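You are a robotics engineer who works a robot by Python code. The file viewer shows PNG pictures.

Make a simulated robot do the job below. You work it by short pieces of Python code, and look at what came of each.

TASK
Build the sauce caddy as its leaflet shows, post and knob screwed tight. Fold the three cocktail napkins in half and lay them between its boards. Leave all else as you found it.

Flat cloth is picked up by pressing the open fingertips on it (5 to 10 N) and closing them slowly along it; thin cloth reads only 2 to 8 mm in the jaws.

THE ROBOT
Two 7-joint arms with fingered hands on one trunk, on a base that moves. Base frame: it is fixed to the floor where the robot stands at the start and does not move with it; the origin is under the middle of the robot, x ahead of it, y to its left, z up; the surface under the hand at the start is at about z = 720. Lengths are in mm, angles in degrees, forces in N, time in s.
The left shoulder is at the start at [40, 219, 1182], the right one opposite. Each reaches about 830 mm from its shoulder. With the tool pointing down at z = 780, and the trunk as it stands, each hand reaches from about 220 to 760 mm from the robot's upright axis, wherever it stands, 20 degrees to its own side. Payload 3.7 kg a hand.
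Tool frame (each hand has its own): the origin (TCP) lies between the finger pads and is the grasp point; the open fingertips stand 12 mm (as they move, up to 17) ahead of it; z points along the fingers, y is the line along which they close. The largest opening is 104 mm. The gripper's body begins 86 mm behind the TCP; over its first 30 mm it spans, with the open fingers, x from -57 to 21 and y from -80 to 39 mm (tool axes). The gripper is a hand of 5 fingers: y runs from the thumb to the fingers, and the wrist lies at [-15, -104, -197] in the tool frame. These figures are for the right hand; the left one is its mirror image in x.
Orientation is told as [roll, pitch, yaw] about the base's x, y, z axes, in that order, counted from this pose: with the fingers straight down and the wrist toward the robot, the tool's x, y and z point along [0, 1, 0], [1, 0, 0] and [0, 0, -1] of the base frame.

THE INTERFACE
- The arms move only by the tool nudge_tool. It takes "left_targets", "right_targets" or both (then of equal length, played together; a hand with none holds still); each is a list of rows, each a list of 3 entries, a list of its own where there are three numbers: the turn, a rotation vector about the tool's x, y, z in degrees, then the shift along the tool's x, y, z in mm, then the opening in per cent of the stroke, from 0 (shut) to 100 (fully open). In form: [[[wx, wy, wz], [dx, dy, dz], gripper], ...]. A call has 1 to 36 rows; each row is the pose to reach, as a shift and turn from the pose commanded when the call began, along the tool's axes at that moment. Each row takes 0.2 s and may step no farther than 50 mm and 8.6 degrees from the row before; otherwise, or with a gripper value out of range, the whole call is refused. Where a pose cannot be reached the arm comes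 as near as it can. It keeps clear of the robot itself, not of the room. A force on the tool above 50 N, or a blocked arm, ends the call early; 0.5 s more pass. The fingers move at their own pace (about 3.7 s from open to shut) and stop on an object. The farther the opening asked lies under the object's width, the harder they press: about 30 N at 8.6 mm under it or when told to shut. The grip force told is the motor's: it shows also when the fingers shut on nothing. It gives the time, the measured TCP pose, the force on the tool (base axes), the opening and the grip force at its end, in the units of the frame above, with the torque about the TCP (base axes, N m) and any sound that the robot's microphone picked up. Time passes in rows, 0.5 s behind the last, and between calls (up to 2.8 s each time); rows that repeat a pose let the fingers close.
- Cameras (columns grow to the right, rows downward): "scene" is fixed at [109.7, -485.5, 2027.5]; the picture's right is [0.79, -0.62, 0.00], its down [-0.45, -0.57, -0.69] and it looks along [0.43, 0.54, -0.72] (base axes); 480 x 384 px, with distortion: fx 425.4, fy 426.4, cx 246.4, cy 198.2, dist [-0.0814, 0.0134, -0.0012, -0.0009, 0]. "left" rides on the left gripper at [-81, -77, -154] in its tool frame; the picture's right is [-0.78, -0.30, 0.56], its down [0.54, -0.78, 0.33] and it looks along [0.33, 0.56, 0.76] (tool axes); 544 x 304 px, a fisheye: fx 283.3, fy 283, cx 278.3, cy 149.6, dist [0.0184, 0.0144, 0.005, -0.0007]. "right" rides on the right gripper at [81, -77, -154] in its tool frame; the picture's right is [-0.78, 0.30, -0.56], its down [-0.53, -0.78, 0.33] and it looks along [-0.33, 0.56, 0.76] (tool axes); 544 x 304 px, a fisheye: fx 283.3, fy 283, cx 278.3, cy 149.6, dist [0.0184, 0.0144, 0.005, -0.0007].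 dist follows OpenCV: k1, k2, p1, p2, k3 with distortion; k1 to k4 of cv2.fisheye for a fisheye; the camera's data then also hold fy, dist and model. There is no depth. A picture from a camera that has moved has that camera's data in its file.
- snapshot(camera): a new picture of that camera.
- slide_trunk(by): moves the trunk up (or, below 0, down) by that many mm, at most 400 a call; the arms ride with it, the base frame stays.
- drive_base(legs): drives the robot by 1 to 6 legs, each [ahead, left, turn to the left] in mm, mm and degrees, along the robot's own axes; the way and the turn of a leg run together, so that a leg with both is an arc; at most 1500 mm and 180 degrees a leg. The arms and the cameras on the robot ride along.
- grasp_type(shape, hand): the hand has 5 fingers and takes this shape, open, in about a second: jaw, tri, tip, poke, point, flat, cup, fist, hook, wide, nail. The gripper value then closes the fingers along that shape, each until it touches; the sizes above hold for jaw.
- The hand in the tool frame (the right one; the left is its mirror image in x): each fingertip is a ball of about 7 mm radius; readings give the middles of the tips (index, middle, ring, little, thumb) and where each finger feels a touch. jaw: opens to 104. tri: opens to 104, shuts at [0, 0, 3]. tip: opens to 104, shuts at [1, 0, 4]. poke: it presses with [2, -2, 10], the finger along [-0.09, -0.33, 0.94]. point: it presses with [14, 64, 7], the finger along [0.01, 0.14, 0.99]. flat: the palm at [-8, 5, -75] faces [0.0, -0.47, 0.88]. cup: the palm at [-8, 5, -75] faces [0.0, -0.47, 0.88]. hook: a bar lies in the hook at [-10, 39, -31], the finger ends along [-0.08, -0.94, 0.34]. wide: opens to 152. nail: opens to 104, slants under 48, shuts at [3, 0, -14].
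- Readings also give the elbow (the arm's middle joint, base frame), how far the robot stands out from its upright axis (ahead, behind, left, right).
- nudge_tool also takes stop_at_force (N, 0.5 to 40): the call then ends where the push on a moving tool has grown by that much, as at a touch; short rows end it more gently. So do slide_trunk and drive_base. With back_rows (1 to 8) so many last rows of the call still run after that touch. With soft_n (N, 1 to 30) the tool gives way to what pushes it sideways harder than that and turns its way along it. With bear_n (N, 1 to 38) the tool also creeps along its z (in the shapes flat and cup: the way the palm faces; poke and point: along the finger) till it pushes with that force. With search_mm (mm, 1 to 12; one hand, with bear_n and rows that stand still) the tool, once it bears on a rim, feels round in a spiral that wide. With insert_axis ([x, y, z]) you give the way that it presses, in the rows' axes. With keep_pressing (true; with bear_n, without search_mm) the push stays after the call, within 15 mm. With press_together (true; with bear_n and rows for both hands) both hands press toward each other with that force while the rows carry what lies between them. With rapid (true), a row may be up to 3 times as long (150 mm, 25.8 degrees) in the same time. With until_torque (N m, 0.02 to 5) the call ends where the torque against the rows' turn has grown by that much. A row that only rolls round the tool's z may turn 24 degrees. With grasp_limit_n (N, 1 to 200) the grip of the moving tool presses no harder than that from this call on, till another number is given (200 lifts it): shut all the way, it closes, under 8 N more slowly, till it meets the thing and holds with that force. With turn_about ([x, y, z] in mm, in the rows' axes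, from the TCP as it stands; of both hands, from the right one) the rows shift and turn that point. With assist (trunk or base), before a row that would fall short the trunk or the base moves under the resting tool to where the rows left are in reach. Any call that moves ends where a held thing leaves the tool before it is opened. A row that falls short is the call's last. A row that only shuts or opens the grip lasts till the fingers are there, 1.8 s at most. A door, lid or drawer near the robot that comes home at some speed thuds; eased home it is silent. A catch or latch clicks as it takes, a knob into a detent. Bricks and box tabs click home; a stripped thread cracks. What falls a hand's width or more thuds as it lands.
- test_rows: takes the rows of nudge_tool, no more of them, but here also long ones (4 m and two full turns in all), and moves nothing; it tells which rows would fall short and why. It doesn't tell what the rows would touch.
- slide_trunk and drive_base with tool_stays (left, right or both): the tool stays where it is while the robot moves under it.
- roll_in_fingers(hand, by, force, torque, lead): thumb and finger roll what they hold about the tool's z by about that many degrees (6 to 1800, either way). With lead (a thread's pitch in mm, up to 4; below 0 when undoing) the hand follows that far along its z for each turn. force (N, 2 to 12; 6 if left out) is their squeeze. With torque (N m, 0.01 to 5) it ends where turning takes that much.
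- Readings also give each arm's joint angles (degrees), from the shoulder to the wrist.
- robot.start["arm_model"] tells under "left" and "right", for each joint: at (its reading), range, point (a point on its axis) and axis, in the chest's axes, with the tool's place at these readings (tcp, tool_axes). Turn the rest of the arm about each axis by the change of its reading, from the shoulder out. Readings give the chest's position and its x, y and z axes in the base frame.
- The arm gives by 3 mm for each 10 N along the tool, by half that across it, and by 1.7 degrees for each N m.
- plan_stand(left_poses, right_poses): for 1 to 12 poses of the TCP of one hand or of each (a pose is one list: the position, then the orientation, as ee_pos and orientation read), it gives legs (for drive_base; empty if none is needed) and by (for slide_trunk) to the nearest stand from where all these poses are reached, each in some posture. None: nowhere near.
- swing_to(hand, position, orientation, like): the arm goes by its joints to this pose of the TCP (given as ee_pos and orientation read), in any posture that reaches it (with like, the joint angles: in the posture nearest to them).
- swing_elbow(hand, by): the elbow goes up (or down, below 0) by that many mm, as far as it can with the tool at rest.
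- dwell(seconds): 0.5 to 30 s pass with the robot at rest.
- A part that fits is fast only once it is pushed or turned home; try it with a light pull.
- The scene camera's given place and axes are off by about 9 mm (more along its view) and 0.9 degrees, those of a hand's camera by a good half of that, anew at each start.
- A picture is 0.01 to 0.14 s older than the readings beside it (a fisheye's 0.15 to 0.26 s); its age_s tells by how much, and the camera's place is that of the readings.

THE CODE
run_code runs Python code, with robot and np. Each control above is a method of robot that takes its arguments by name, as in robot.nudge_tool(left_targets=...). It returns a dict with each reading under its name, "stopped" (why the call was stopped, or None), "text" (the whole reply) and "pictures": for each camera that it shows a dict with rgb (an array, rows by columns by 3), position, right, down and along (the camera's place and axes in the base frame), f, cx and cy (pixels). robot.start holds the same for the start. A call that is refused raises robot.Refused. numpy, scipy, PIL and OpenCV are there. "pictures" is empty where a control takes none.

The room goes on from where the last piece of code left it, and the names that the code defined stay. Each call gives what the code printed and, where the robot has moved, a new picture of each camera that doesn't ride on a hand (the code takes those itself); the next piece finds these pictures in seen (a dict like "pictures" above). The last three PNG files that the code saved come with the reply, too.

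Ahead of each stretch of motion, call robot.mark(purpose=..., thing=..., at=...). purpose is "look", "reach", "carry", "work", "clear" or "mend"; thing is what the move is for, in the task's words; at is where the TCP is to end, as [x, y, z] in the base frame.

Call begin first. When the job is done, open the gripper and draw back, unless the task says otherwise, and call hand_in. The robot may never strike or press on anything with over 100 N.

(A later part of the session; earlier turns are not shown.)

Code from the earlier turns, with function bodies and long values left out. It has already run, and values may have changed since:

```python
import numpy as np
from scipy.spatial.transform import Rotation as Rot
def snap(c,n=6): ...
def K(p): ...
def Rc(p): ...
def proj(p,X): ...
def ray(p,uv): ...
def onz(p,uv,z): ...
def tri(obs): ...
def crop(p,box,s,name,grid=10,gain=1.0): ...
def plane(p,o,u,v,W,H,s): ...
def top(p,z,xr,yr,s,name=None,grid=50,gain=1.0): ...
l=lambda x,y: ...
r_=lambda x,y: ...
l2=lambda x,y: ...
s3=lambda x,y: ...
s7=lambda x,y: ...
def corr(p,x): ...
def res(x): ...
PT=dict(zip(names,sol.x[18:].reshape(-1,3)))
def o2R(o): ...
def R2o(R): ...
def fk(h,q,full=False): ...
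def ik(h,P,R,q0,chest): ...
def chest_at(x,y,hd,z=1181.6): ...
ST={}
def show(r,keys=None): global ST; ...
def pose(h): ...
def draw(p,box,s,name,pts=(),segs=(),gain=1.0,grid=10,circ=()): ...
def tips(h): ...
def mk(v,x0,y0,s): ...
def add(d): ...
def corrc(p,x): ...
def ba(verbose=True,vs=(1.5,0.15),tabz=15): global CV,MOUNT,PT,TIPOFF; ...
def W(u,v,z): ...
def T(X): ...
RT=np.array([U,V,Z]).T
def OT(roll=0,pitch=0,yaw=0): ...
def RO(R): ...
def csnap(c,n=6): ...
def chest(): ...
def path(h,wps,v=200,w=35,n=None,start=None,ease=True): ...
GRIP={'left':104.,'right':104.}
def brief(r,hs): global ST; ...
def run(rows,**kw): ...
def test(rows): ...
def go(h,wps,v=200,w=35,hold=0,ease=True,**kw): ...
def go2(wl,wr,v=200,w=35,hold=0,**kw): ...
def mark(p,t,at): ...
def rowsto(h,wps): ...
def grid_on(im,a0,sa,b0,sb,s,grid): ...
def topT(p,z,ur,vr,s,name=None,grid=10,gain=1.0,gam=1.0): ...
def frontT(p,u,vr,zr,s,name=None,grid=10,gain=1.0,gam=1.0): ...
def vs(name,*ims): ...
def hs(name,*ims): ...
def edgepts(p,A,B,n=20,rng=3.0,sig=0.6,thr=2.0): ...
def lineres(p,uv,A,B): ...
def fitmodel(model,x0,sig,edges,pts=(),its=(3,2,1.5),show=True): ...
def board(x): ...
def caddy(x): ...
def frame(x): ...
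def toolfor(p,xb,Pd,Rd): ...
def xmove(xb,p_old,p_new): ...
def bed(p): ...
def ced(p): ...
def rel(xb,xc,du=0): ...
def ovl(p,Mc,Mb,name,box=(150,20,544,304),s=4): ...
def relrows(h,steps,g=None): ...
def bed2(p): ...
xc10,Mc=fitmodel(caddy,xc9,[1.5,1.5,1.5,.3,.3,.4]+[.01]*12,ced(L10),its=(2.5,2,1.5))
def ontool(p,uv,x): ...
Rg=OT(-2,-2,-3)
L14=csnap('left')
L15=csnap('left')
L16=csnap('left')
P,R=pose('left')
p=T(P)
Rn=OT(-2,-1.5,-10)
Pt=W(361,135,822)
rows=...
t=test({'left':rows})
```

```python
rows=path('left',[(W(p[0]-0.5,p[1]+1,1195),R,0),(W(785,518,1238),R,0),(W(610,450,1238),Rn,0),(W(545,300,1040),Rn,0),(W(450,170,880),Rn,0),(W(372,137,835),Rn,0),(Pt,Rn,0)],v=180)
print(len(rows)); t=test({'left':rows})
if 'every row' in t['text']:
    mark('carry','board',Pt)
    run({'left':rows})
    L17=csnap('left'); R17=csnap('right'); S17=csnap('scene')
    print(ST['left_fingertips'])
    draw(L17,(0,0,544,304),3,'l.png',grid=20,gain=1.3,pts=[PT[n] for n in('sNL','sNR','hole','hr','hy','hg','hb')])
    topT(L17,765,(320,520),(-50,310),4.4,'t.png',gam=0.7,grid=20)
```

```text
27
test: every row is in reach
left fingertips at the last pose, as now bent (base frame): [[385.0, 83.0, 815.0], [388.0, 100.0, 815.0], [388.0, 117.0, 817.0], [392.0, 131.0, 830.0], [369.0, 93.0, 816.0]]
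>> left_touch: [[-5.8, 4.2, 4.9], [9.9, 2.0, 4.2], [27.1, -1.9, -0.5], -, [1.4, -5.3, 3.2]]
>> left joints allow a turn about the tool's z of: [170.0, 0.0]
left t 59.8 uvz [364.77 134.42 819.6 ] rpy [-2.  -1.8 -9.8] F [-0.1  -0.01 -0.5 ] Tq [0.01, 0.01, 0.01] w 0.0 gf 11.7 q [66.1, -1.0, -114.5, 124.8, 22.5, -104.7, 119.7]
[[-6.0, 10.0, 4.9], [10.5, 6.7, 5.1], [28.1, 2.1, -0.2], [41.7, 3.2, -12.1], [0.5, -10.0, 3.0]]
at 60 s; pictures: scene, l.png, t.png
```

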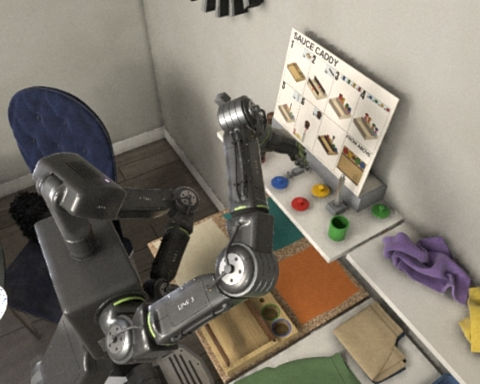

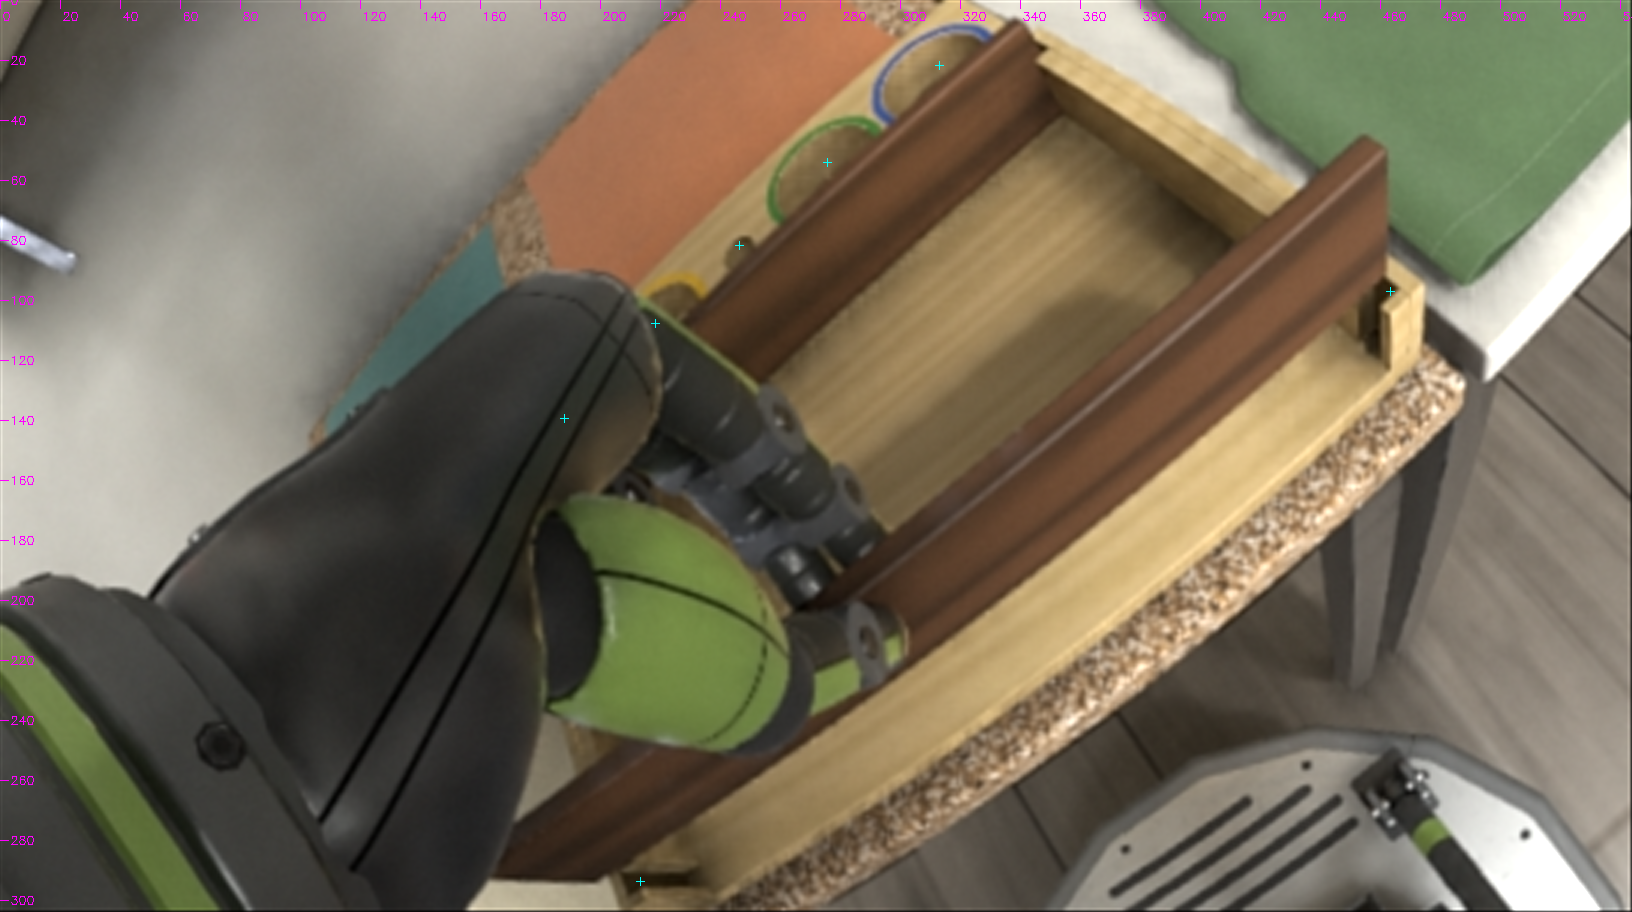

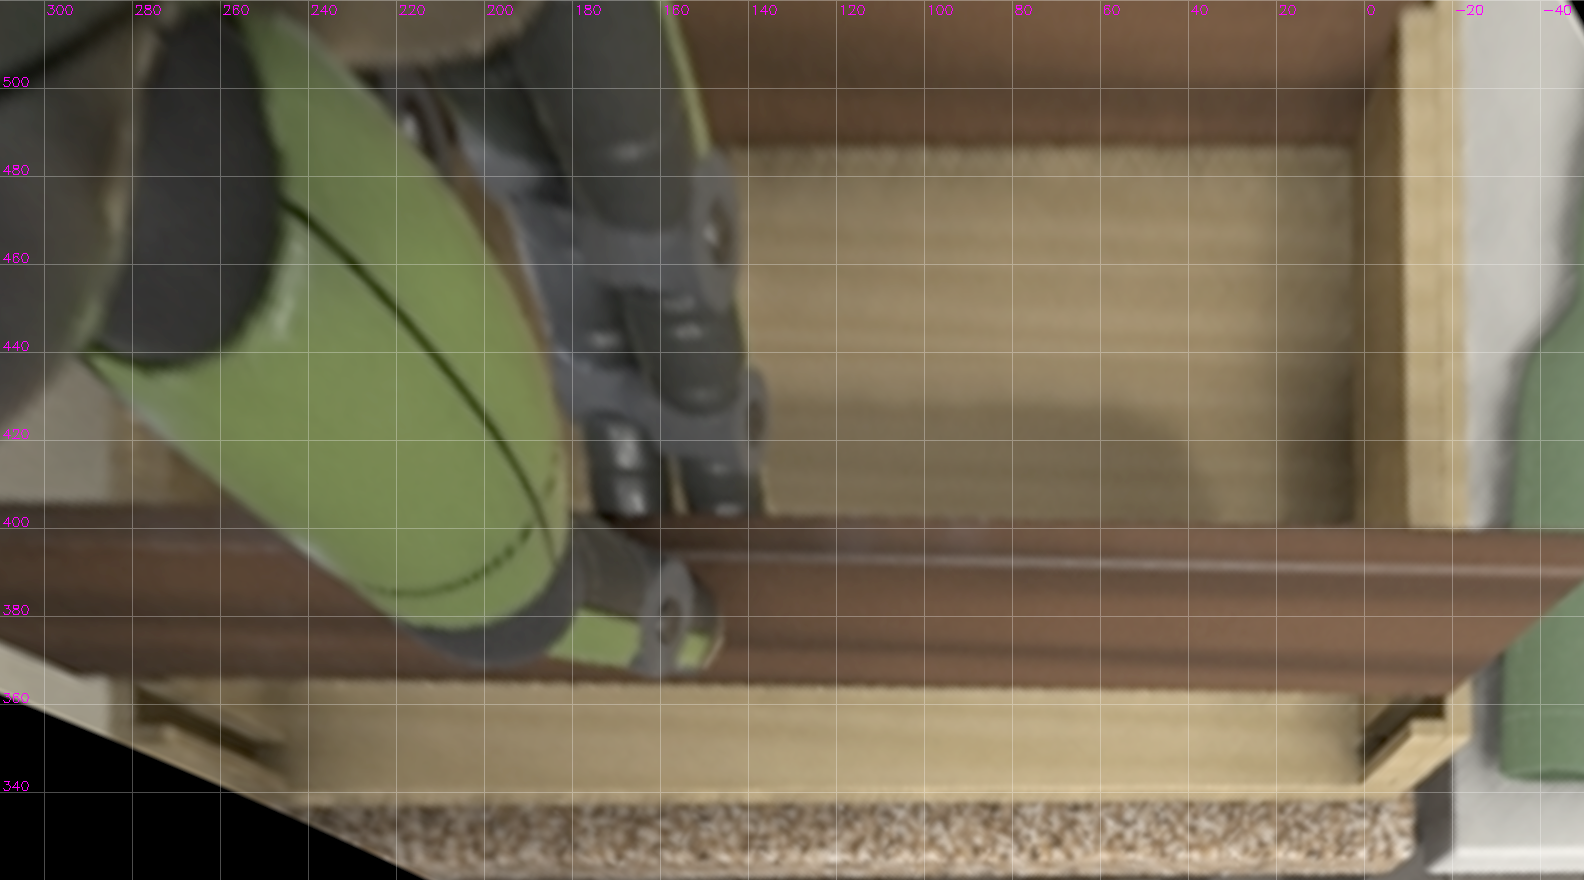

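```python
hs('l.png',crop(L17,(430,35,490,135),11,None,gain=1.3),crop(L17,(160,235,260,304),9,None,gain=1.6))
crop(L17,(320,0,380,50),12,'l2.png',gain=1.3)
```

```text
at 60 s; pictures: l.png, l2.png
```

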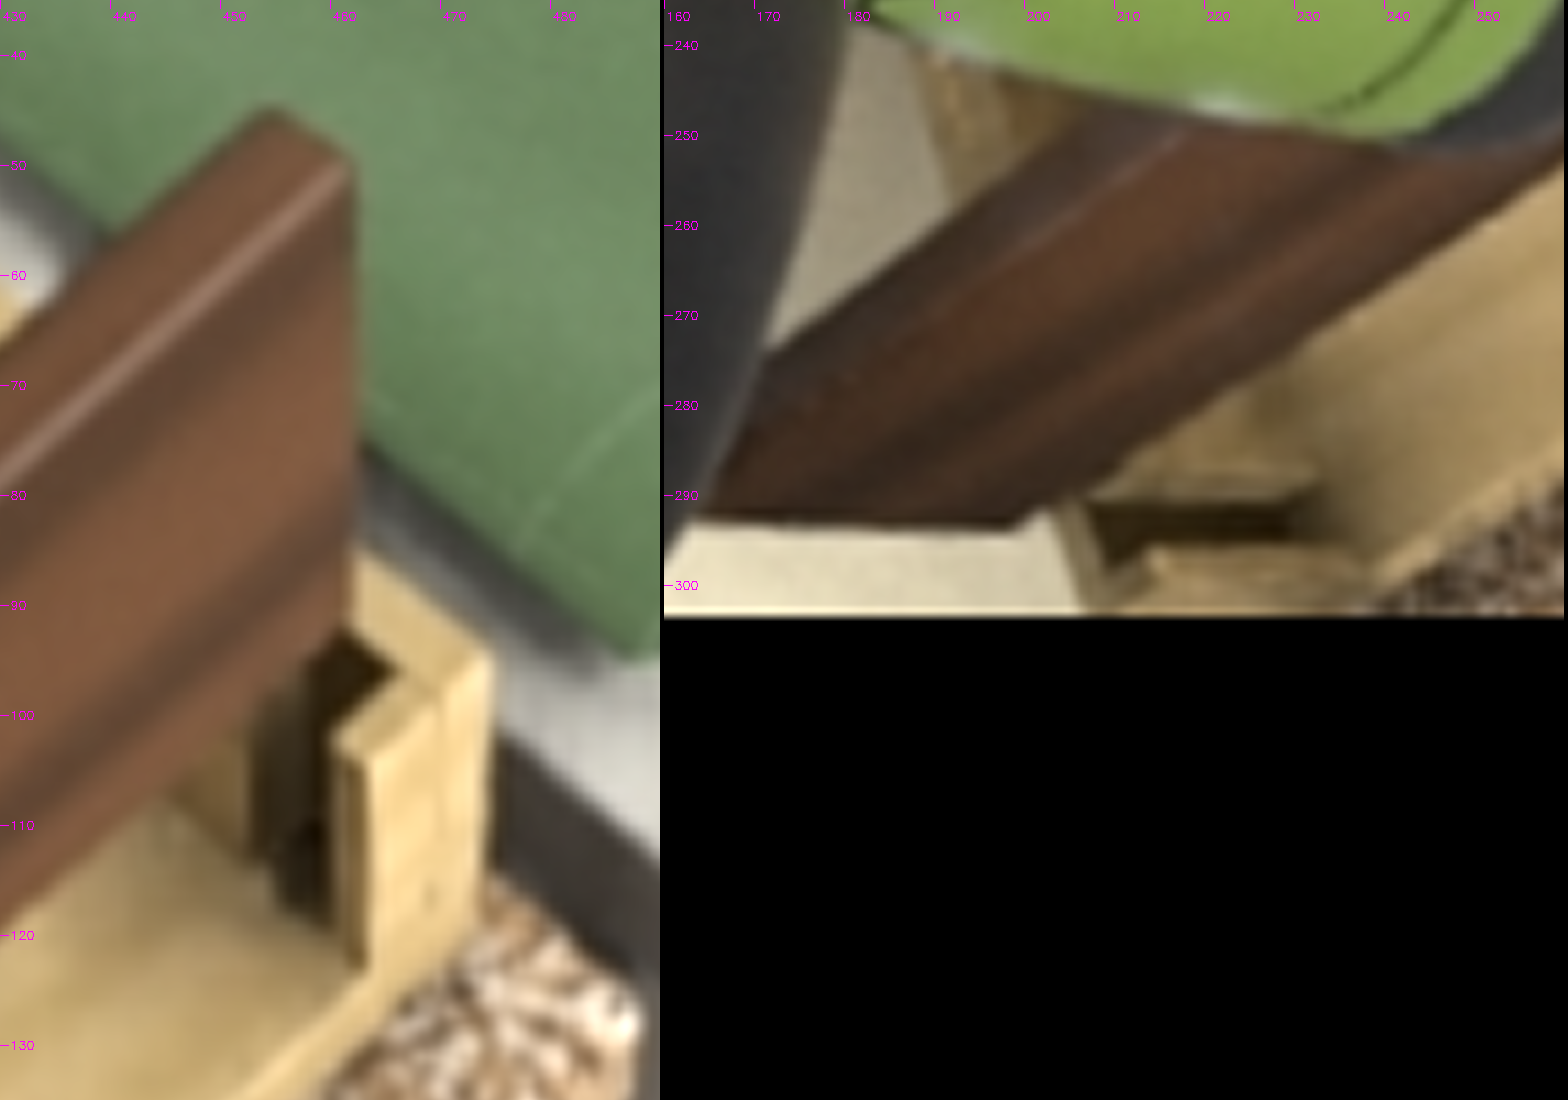

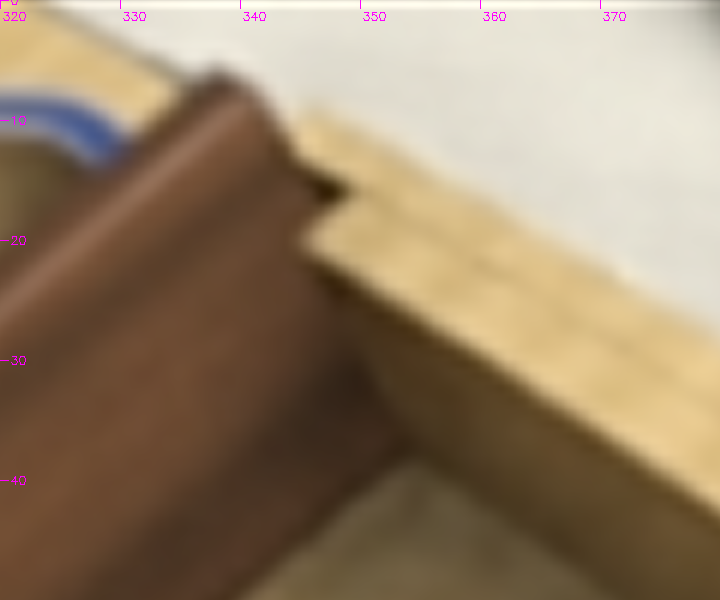

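```python
def caddy2(x):
    M=caddy(x); Rb=Rot.from_rotvec(np.radians(x[3:6])).as_matrix(); f=lambda u,v,z: RT@(x[:3]+Rb@np.array([u,v,z]))
    ho=x[6];hi=ho-x[7];sw=x[9]/2;sp=x[10]; un=-sp-sw-x[18]
    for s,g in(('L',1),('R',-1)):
        M[s+'oN']=f(un,g*ho,0); M[s+'iNN']=f(un,g*hi,0); M[s+'iNNb']=f(un,g*hi,-x[13]); M[s+'oNb']=f(un,g*ho,-x[19]); M[s+'iNfb']=f(-sp-sw,g*hi,-x[13])
    return M
a=mk(0,430,35,11); b=mk(0,160,235,9); c=mk(0,320,0,12)
pts=[(L17,'ReNf',a(402,670)[1],.5),(L17,'RiNf',a(330,738)[1],.5),(L17,'RiNN',a(366,765)[1],.6),(L17,'RoN',a(495,655)[1],.6),(L17,'RiNNb',a(368,972)[1],.6),
     (L17,'LeNf',b(1113-664,574)[1],.5),(L17,'LiNf',b(1150-664,547)[1],.5),(L17,'RiF',c(300,243)[1],.5),(L17,'ReFf',c(357,190)[1],.5),(L17,'RiFb',c(416,458)[1],.8)]
def ced2(p): return [(p,'RoF','RoN',.1,.5,12),(p,'RiF','RiN',.05,.55,12),(p,'LoF','LoN',.72,.8,3),(p,'LoF','LoN',.95,.99,3),(p,'RiFb','RiNb',.1,.5,10),(p,'LoNb','RoNb',.15,.9,20),(p,'RiNN','RiNNb',.15,.85,5),(p,'RoN','RoNb',.1,.45,4),(p,'LiNf','LiNfb',.1,.6,5)]
xc17,Mc=fitmodel(caddy2,np.r_[xc10,3,42],[4,4,4,.5,.5,1,.01,.01,.01,.01,1.5,.01,.01,.5,.01,.01,.01,.01,1,3],ced2(L17),pts,its=(2,1.5)); print(xc17)
pts=[(L17,'Rtk',a(270,104)[1],.7),(L17,'Rtf',a(356,163)[1],.7),(L17,'Rbf',a(352,625)[1],1),(L17,'Lbf',b(1015-664,532)[1],.7)]
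xb17,Mb=fitmodel(board,[365,127,802,0,0,0,293.3,49.2,7.2],[2,3,2,2,3,3,.01,.01,.01],bed(L17),pts,its=(2,1.5)); print(xb17[:6])
rel(xb17,xc17,xc17[10])
ovl(L17,Mc,Mb,'t.png',box=(150,0,500,304))
```

```text
RoF RoN 12 -0.05 0.16;   RiF RiN 12 0.13 0.06;   LoF LoN 0 0.00 0.00;   LoF LoN 2 -0.02 0.00;   RiFb RiNb 9 -0.02 0.36;   LoNb RoNb 17 0.01 0.15;   RiNN RiNNb 5 0.07 0.06;   RoN RoNb 4 -0.19 0.14;   LiNf LiNfb 5 -0.07 0.01;ReNf [-0.1 -0. ];RiNf [-0.  0.];RiNN [0.3 0.6];RoN [-0.3 -0.3];RiNNb [-0.1  0.5];LeNf [-0.4  0. ];LiNf [ 0.5 -0.1];RiF [-0.2 -0.1];ReFf [0.1 0.1];RiFb [0.4 0.6];
[526.91 131.02 761.77   0.68   0.74   0.53 155.08  13.89   8.     9.39 166.06  85.45  11.11  33.07  10.02  46.53  51.99 115.93   4.01  43.84]
   Ltk Rtk 17 -0.05 0.36;   Ltk Rtk 4 0.20 0.07;   Lbf Rbf 20 -0.01 0.06;   Lbf Rbf 6 0.05 0.29;   Rtf Rbf 7 -0.00 0.07;   Ltf Lbf 6 -0.03 0.07;   Rtf Rtk 3 0.04 0.04;Rtk [-0.5 -0.4];Rtf [-0.1 -0.3];Rbf [ 0.1 -1.2];Lbf [ 0.1 -0.2];
[362.96 128.56 799.91   1.9   -0.69   0.11]
L bottom [  3.23 146.63  14.59] top [  2.   145.59  63.76]
R bottom [   1.24 -146.59    8.33] top [   0.01 -147.64   57.5 ]
at 60 s; pictures: t.png
```

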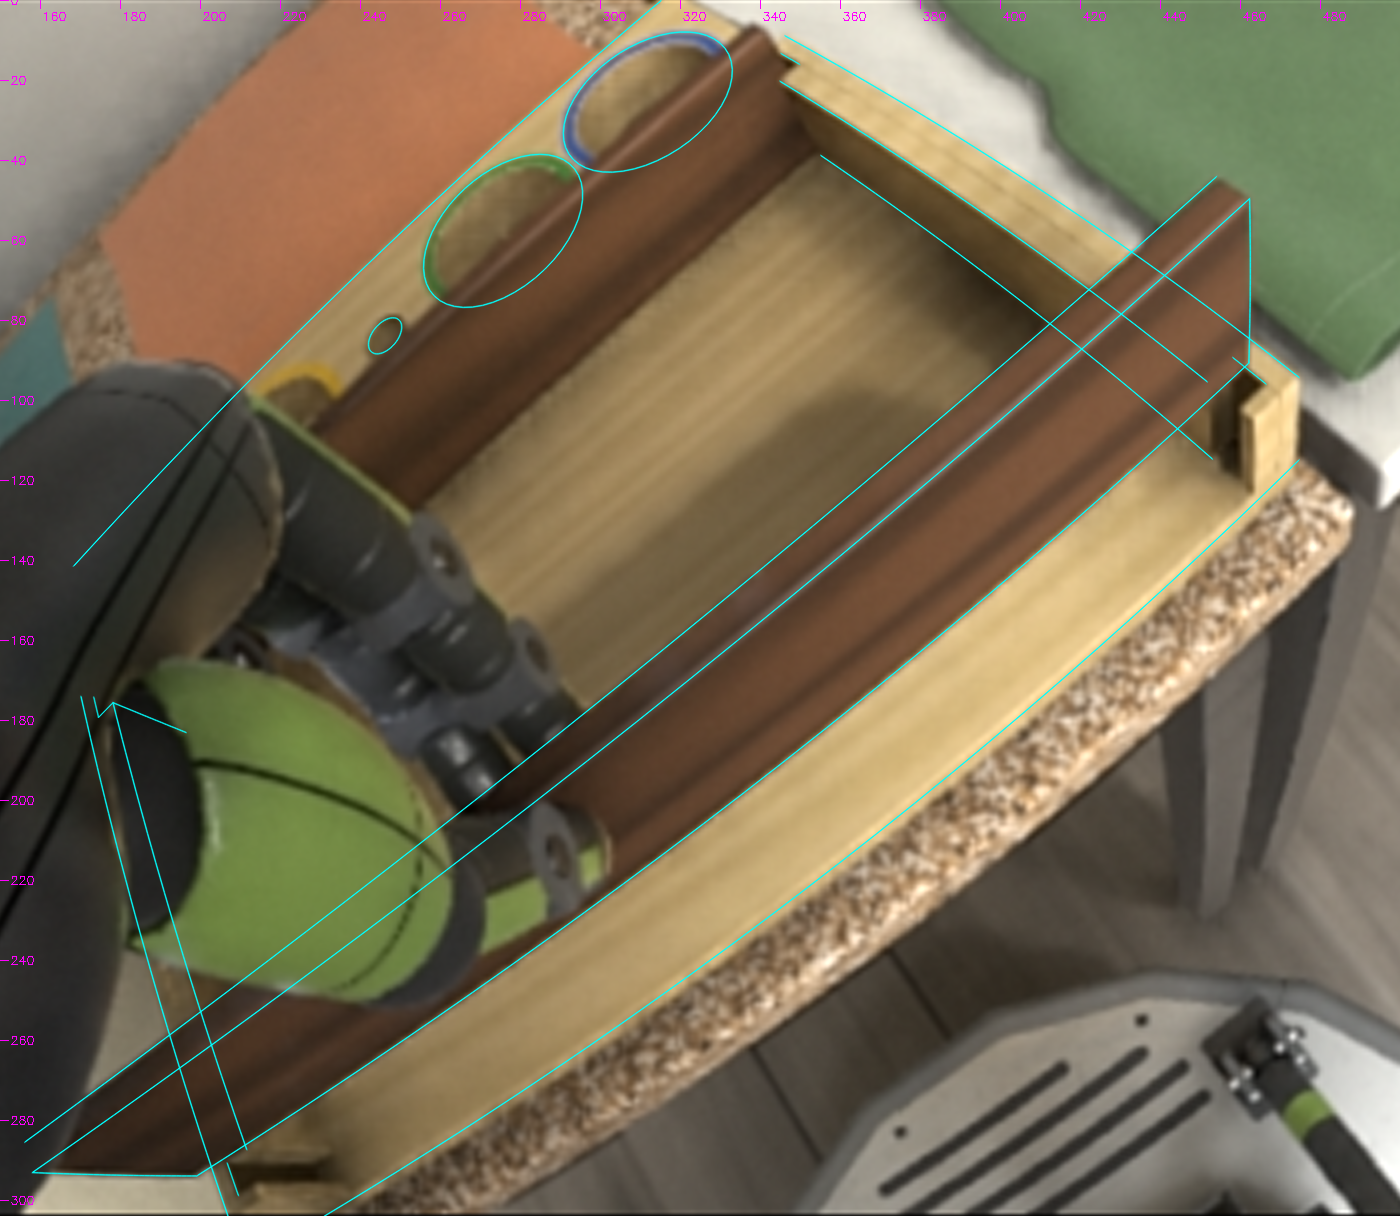

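```python
Pc,Rcd=frame(xc17)
Rd=Rcd@Rot.from_rotvec(np.radians([0.9,0,-0.1])).as_matrix()
Pt,Rt=toolfor(L17,xb17,Pc+Rcd@[-xc17[10]+0.3,0,24.6+4.8],Rd); print(T(Pt),RO(Rt))
mark('carry','board',Pt)
run({'left':path('left',[(Pt,Rt,0)],n=3)})
L18=csnap('left'); print(ST['left_fingertips'])
sg=[1.5,1.5,1.5,.3,.3,.4]+[.01]*14
xc18,Mc=fitmodel(caddy2,xc17,sg,ced2(L18),its=(3,2,1.5)); print(xc18[:6])
xb18,Mb=fitmodel(board,xmove(xb17,L17,L18),[1,1,1,2,2,2,.01,.01,.01],bed(L18),its=(4,2,1.5)); print(xb18[:6])
rel(xb18,xc18,xc18[10])
hs('l.png',crop(L18,(430,35,490,135),11,None,gain=1.3),crop(L18,(160,235,260,304),9,None,gain=1.6))
```

```text
[363.81 135.11 812.9 ] [-2.56 -0.45 -9.45]
>> left_touch: [[-5.5, 3.6, 5.5], [9.8, 2.0, 3.7], [27.0, -0.5, -0.5], -, [0.9, -4.6, 3.4]]
>> left joints allow a turn about the tool's z of: [170.0, -50.0]
left t 60.9 uvz [363.73 134.7  812.1 ] rpy [-2.5 -0.5 -9.4] F [ 0.22 -0.18 -0.8 ] Tq [0.0, 0.02, -0.01] w 0.0 gf 12.0 q [65.3, -0.2, -114.6, 124.1, 22.5, -103.1, 119.7]
[[-6.0, 10.0, 4.9], [10.5, 6.7, 5.1], [28.1, 2.1, -0.2], [41.7, 3.2, -12.1], [0.5, -10.0, 3.0]]
   RoF RoN 12 -0.07 0.13;   RiF RiN 12 0.10 0.04;   LoF LoN 3 0.12 0.09;   LoF LoN 2 -0.15 0.14;   RiFb RiNb 9 -0.06 0.45;   LoNb RoNb 18 0.01 0.20;   RiNN RiNNb 5 -0.00 0.11;   RoN RoNb 4 -0.14 0.20;   LiNf LiNfb 5 -0.08 0.06;
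[525.89 130.64 760.66   0.65   0.81   0.87]
   Ltk Rtk 17 0.01 0.32;   Ltk Rtk 4 0.10 0.07;   Lbf Rbf 20 -0.00 0.07;   Lbf Rbf 5 0.05 0.37;   Rtf Rbf 7 -0.01 0.07;   Ltf Lbf 6 0.01 0.14;   Rtf Rtk 3 -0.01 0.00;
[361.44 128.68 792.52   1.66   0.62   0.57]
L bottom [  2.01 147.94   7.51] top [  1.84 147.08  56.7 ]
R bottom [   0.51 -145.31    2.38] top [   0.34 -146.17   51.57]
at 61 s; pictures: scene, l.png
```

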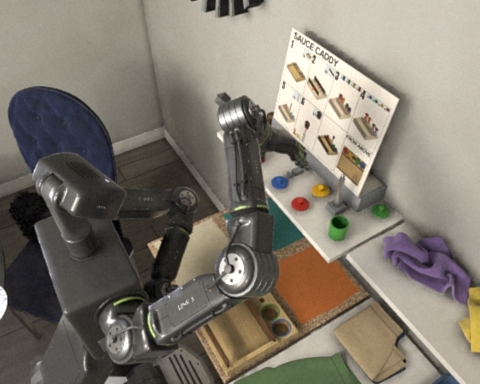

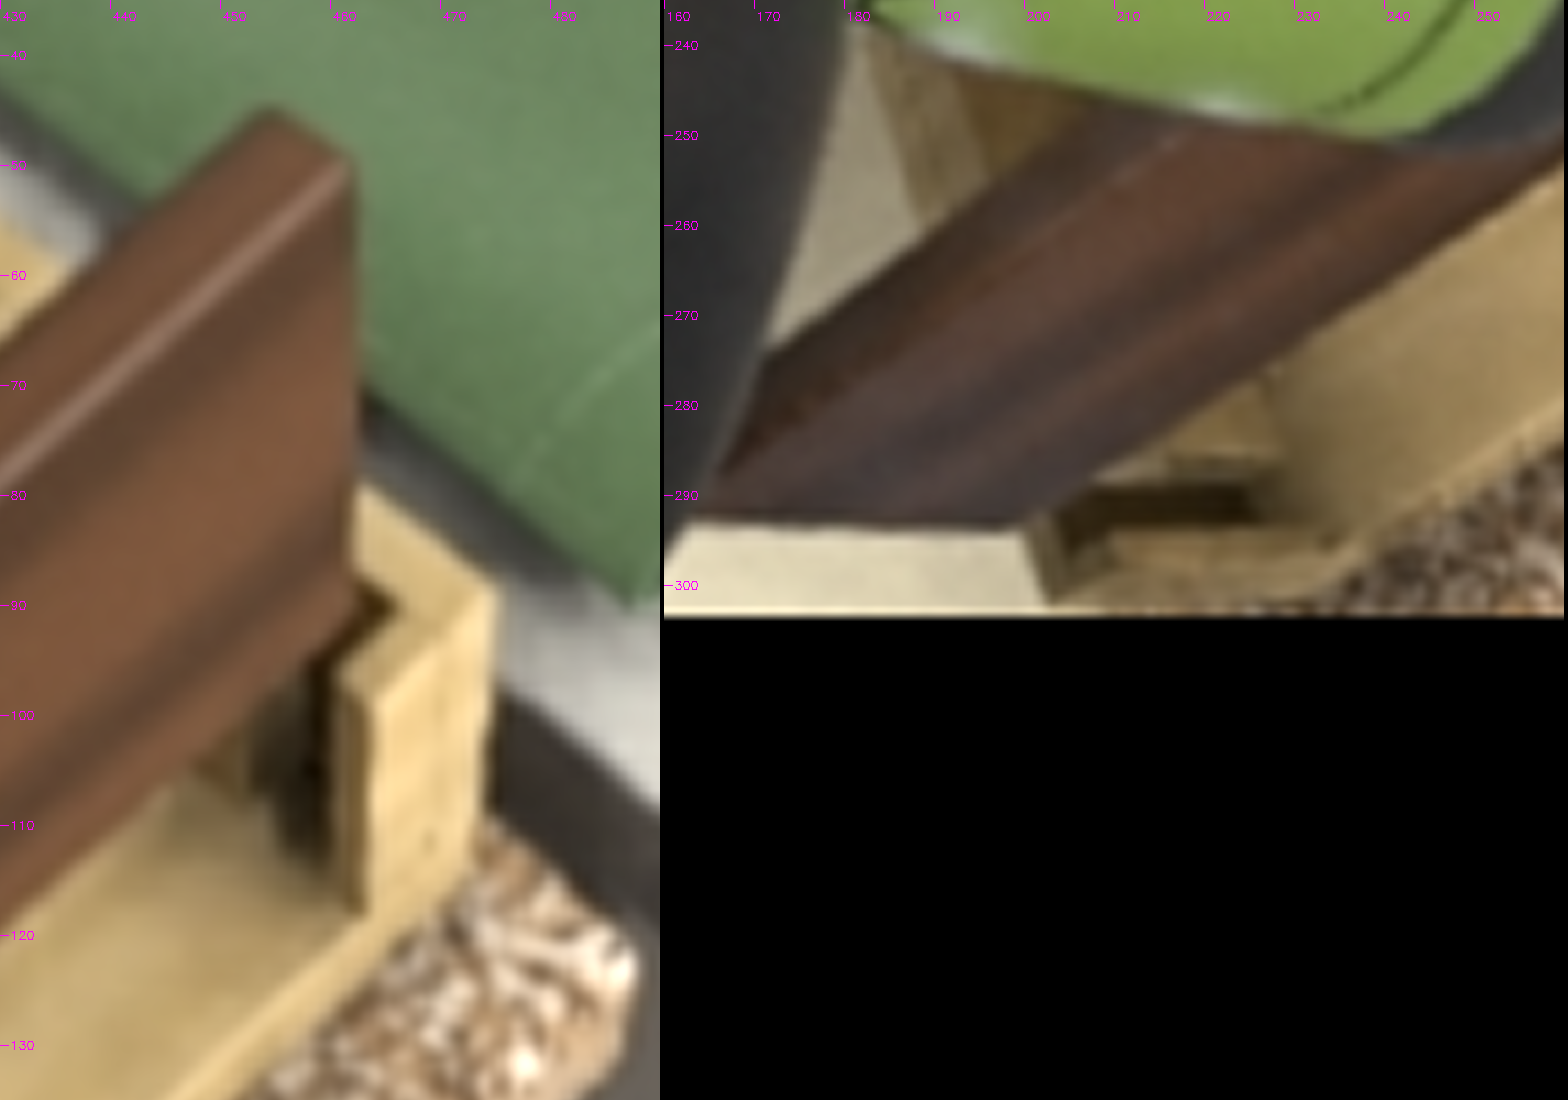

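```python
P,R=pose('left'); mark('work','board',P-[0,0,41])
rz=[0,0,0.2]
st=[([-0.7,-1,-0.7],rz)]+[([-0.7,-1,-d],rz) for d in (3,6,9,12)]
run({'left':relrows('left',st)},stop_at_force=3)
L19=csnap('left'); print(ST['left_fingertips'])
xc19,Mc=fitmodel(caddy2,xc18,sg,ced2(L19),its=(3,2,1.5)); print(xc19[:6])
xb19,Mb=fitmodel(board,xmove(xb18,L18,L19),[1,1,1,2,2,2,.01,.01,.01],bed(L19),its=(4,2,1.5)); print(xb19[:6])
rel(xb19,xc19,xc19[10])
hs('l.png',crop(L19,(430,35,490,135),11,None,gain=1.3),crop(L19,(160,235,260,304),9,None,gain=1.6))
```

```text
>> left_touch: [[-6.4, 4.1, 4.2], [10.1, 2.3, 4.6], [26.7, -1.6, -0.3], -, [0.9, -5.2, 2.9]]
>> left joints allow a turn about the tool's z of: [360.0, -50.0]
left t 62.2 uvz [362.67 134.27 800.2 ] rpy [-2.4 -0.4 -9.5] F [-0.09 -0.11 -0.9 ] Tq [0.01, -0.02, 0.01] w 0.0 gf 12.1 q [64.2, -0.2, -116.0, 122.6, 21.0, -102.0, 119.8]
[[-6.0, 10.0, 4.9], [10.5, 6.7, 5.1], [28.1, 2.1, -0.2], [41.7, 3.2, -12.1], [0.5, -10.0, 3.0]]
   RoF RoN 11 -0.06 0.07;   RiF RiN 12 0.05 0.07;   LoF LoN 3 -0.01 0.12;   LoF LoN 3 -0.05 0.13;   RiFb RiNb 9 0.17 0.42;   LoNb RoNb 20 -0.02 0.22;   RiNN RiNNb 5 -0.01 0.11;   RoN RoNb 4 -0.19 0.18;   LiNf LiNfb 5 -0.03 0.13;
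[526.17 129.79 759.07   0.7    0.65   0.54]
   Ltk Rtk 20 0.07 0.57;   Ltk Rtk 4 0.10 0.29;   Lbf Rbf 20 -0.00 0.09;   Lbf Rbf 5 0.04 0.27;   Rtf Rbf 8 0.10 0.34;   Ltf Lbf 6 -0.02 0.11;   Rtf Rtk 3 0.18 0.04;
[360.21 127.57 780.36   2.19   0.42   0.44]
L bottom [  0.17 146.82  -1.36] top [ -0.03 145.54  47.82]
R bottom [  -0.26 -146.38   -9.01] top [  -0.47 -147.66   40.18]
at 62 s; pictures: scene, l.png
```

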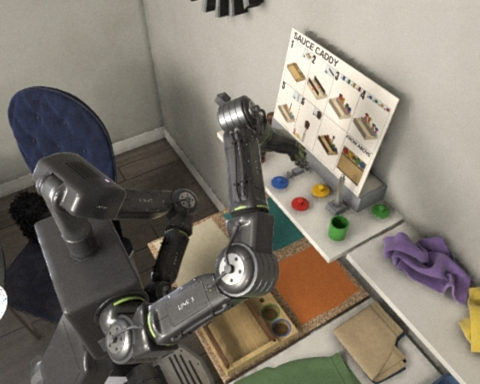

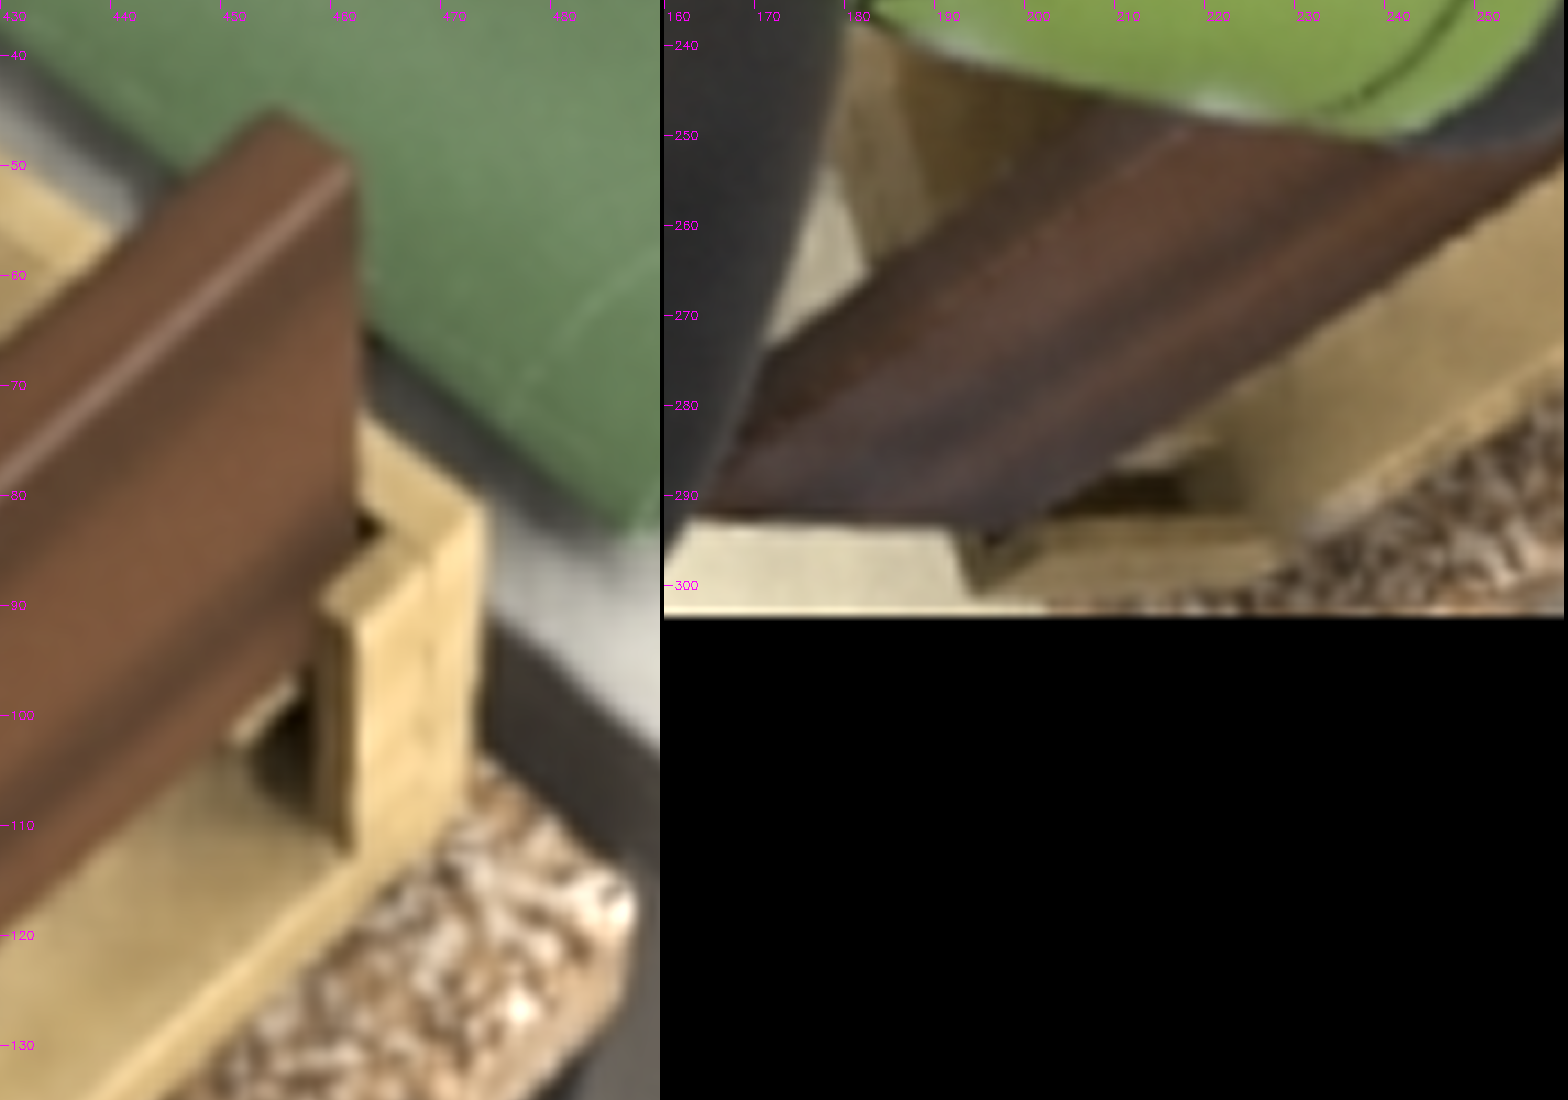

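```python
P,R=pose('left'); mark('work','board',P-[0,0,28])
st=[([0,0,-d],[-1.3*min(1,d/16),0,0]) for d in (3,7,11,15,19,23,26,29,32,35)]
run({'left':relrows('left',st)},stop_at_force=6)
L20=csnap('left'); print(ST['left_fingertips'])
xc20,Mc=fitmodel(caddy2,xc19,sg,ced2(L20),its=(3,2,1.5)); print(xc20[:6])
xb20,Mb=fitmodel(board,xmove(xb19,L19,L20),[1,1,2,2,2,2,.01,.01,.01],bed2(L20),its=(4,2,1.5)); print(xb20[:6])
rel(xb20,xc20,xc20[10])
draw(L20,(150,0,544,304),4,'l.png',grid=20,gain=1.3)
```

```text
>> left_touch: [[-5.9, 4.0, 5.1], [9.9, 1.2, 4.2], [26.2, -2.3, 0.0], -, [1.2, -5.0, 3.8]]
>> left joints allow a turn about the tool's z of: [360.0, -60.0]
>> stopped in row 10 (left hand): the force on the tool changed by as much as was asked; the commanded pose now lies on the row's line, as far along as the tool got
left t 64.6 uvz [363.08 134.22 774.7 ] rpy [-3.3 -0.5 -9.5] F [-0.3  -0.03 -0.6 ] Tq [-0.03, -0.02, 0.0] w 0.0 gf 11.7 q [62.2, 0.6, -119.0, 119.6, 17.2, -98.3, 120.8]
[[-6.0, 10.0, 4.9], [10.9, 7.2, 4.2], [28.1, 2.1, -0.2], [41.7, 3.2, -12.1], [-0.3, -8.9, 4.2]]
   RoF RoN 3 -0.06 0.12;   RiF RiN 7 0.01 0.05;   LoF LoN 0 0.00 0.00;   LoF LoN 2 -0.16 0.05;   RiFb RiNb 10 0.04 0.10;   LoNb RoNb 20 -0.08 0.26;   RiNN RiNNb 5 0.08 0.06;   RoN RoNb 4 -0.27 0.14;   LiNf LiNfb 5 0.16 0.10;
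[526.63 129.65 761.98   0.7    0.62   0.55]
   Ltk Rtk 20 0.04 0.16;   Ltk Rtk 4 -0.32 0.62;   Lbf Rbf 20 0.00 0.12;   Rtf Rbf 2 0.59 0.02;   Ltf Lbf 2 -0.00 0.10;   Rtf Rtk 2 0.35 0.05;
[360.76 127.14 755.04   0.01  -0.13   0.43]
L bottom [  0.9  145.32 -35.08] top [  0.26 145.91  14.11]
R bottom [   0.27 -147.96  -31.55] top [  -0.37 -147.37   17.64]
at 65 s; pictures: scene, l.png
```

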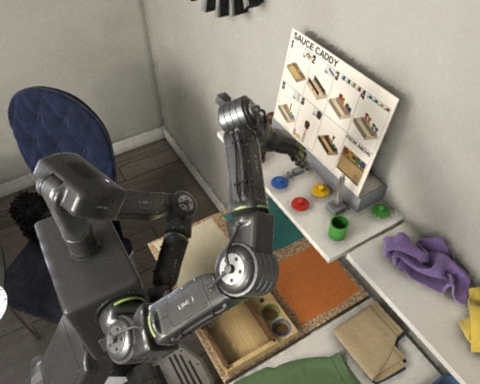

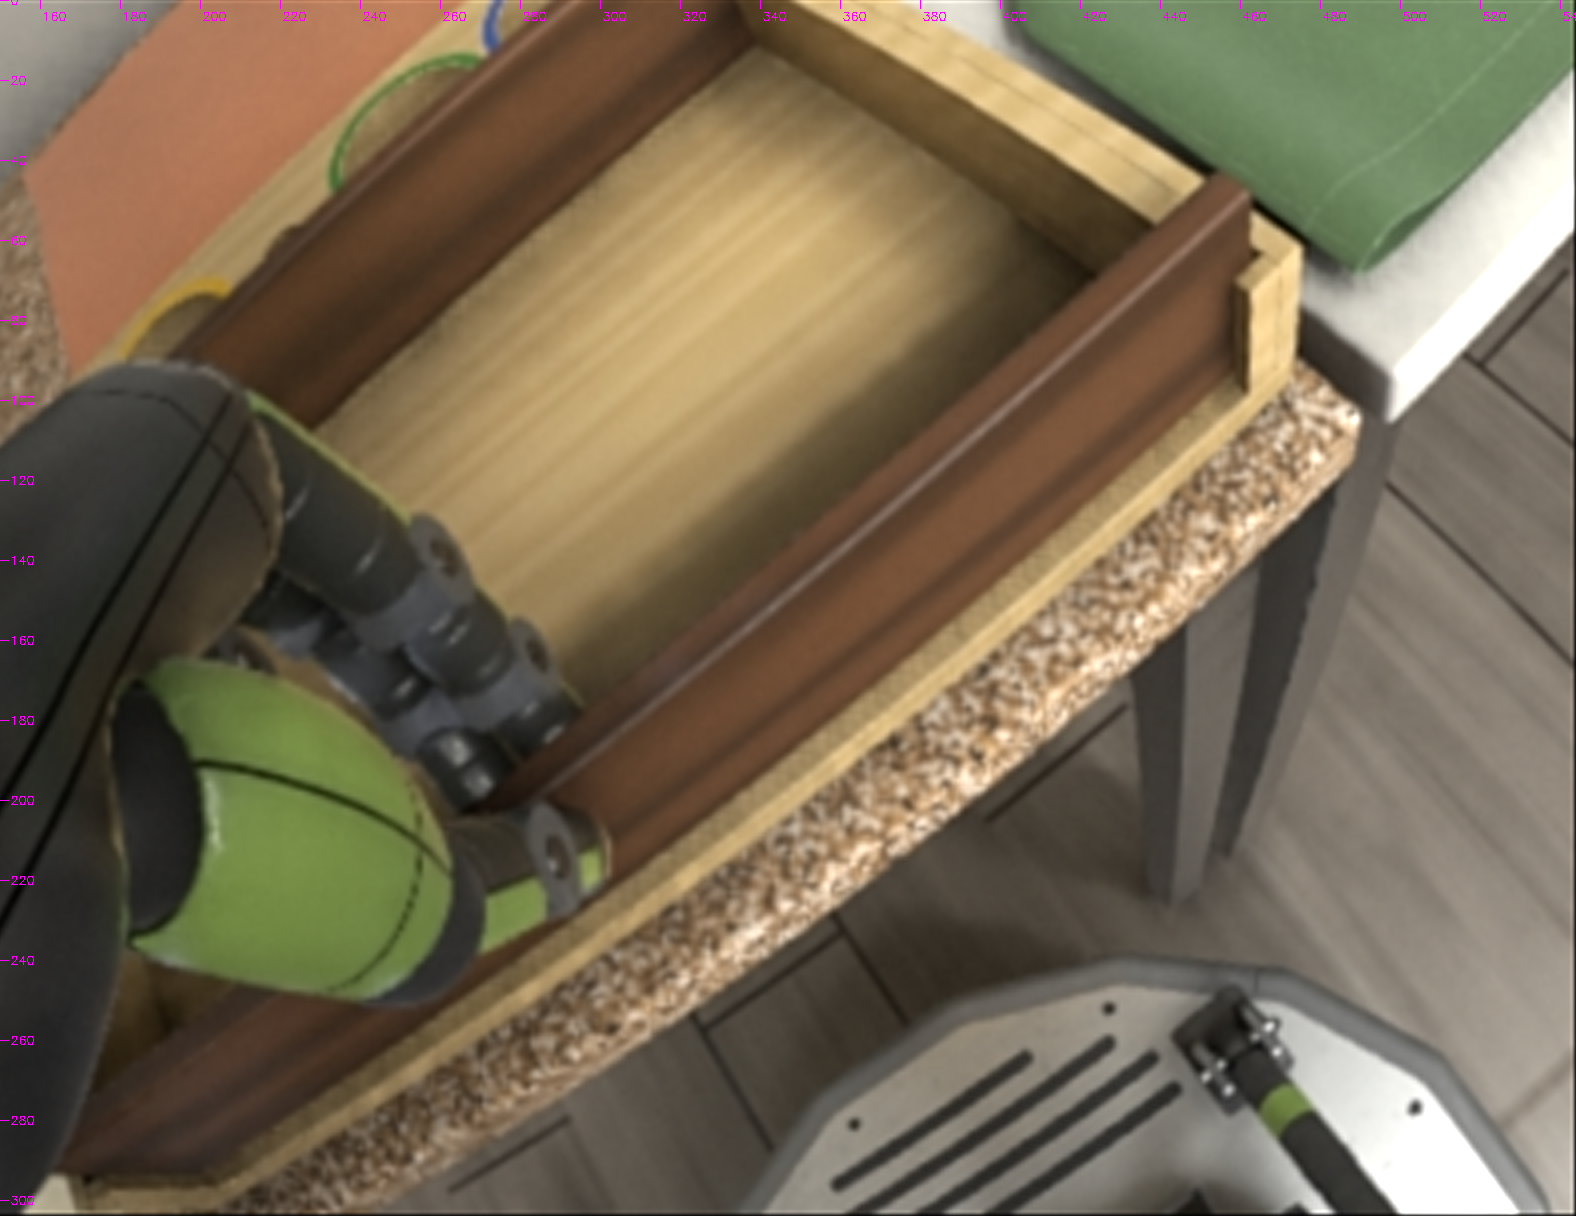

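```python
P,R=pose('left'); p=T(P)
mark('clear','board',W(450,175,890))
rows=[[[0,0,0],[0,0,0],20/1.04]]+path('left',[(W(p[0],p[1],805),R,22),(W(385,142,850),R,34),(W(450,175,890),OT(0,0,-12),50)],v=150,start=(P,R,20))
run({'left':rows},grasp_limit_n=12)
L21=csnap('left')
Rg=OT(0,0,-25); Pt=W(704,462,1205); mark('reach','blue cup',Pt)
r=robot.grasp_type(shape='tri',hand='left'); brief(r,['left']); print(ST['left_fingertips']); GRIP['left']=104
rows=path('left',[(W(530,300,1040),OT(0,0,-18),90),(W(575,410,1205),Rg,78),(W(660,452,1225),Rg,72),(Pt,Rg,70)],v=200)
t=test({'left':rows})
if 'every row' in t['text']:
    run({'left':rows}); print(ST['left_fingertips'])
    L22=csnap('left')
    draw(L22,(0,0,544,304),3,'l.png',grid=20,gain=1.2,pts=tips('left'))
    topT(L22,1174,(640,780),(340,580),6,'t.png',gam=0.8,grid=10)
draw(L21,(0,0,544,304),3,'l2.png',grid=20,gain=1.2)
```

```text
>> left joints allow a turn about the tool's z of: [70.0, -70.0]
left t 67.6 uvz [449.59 176.54 890.  ] rpy [ -0.4   0.1 -11.8] F [-0.08 -0.21 -0.2 ] Tq [0.0, -0.03, 0.01] w 48.6 gf 0.0 q [78.5, 14.2, -101.8, 128.5, 36.2, -94.6, 104.1]
left t 68.5 uvz [449.2 176.4 889.9] rpy [ -0.4   0.1 -11.8] F [-0.19 -0.12 -0.1 ] Tq [0.0, -0.03, 0.01] w 103.0 gf 0.1 q [78.5, 14.1, -101.9, 128.5, 36.1, -94.8, 104.3]
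[[-6.9, 56.5, 4.0], [9.4, 58.3, 3.8], [24.4, -8.5, -53.0], [37.0, -8.7, -56.1], [0.4, -59.3, 2.0]]
test: every row is in reach
left fingertips at the last pose, as now bent (base frame): [[795.0, 342.0, 1202.0], [805.0, 355.0, 1202.0], [757.0, 403.0, 1259.0], [763.0, 414.0, 1262.0], [701.0, 409.0, 1203.0]]
>> left joints allow a turn about the tool's z of: [50.0, -120.0]
left t 72.4 uvz [ 704.01  464.19 1205.2 ] rpy [  0.   -0.2 -25. ] F [ 0.32 -0.16  0.  ] Tq [0.02, 0.03, 0.01] w 68.5 gf 0.1 q [108.1, 44.2, -76.3, 72.0, 91.6, -81.7, 4.8]
[[-8.0, 42.3, 3.9], [8.8, 41.7, 4.0], [25.2, -7.3, -55.2], [35.3, -9.2, -63.0], [0.0, -43.3, 2.6]]
at 72 s; pictures: scene, l.png, t.png, l2.png
```

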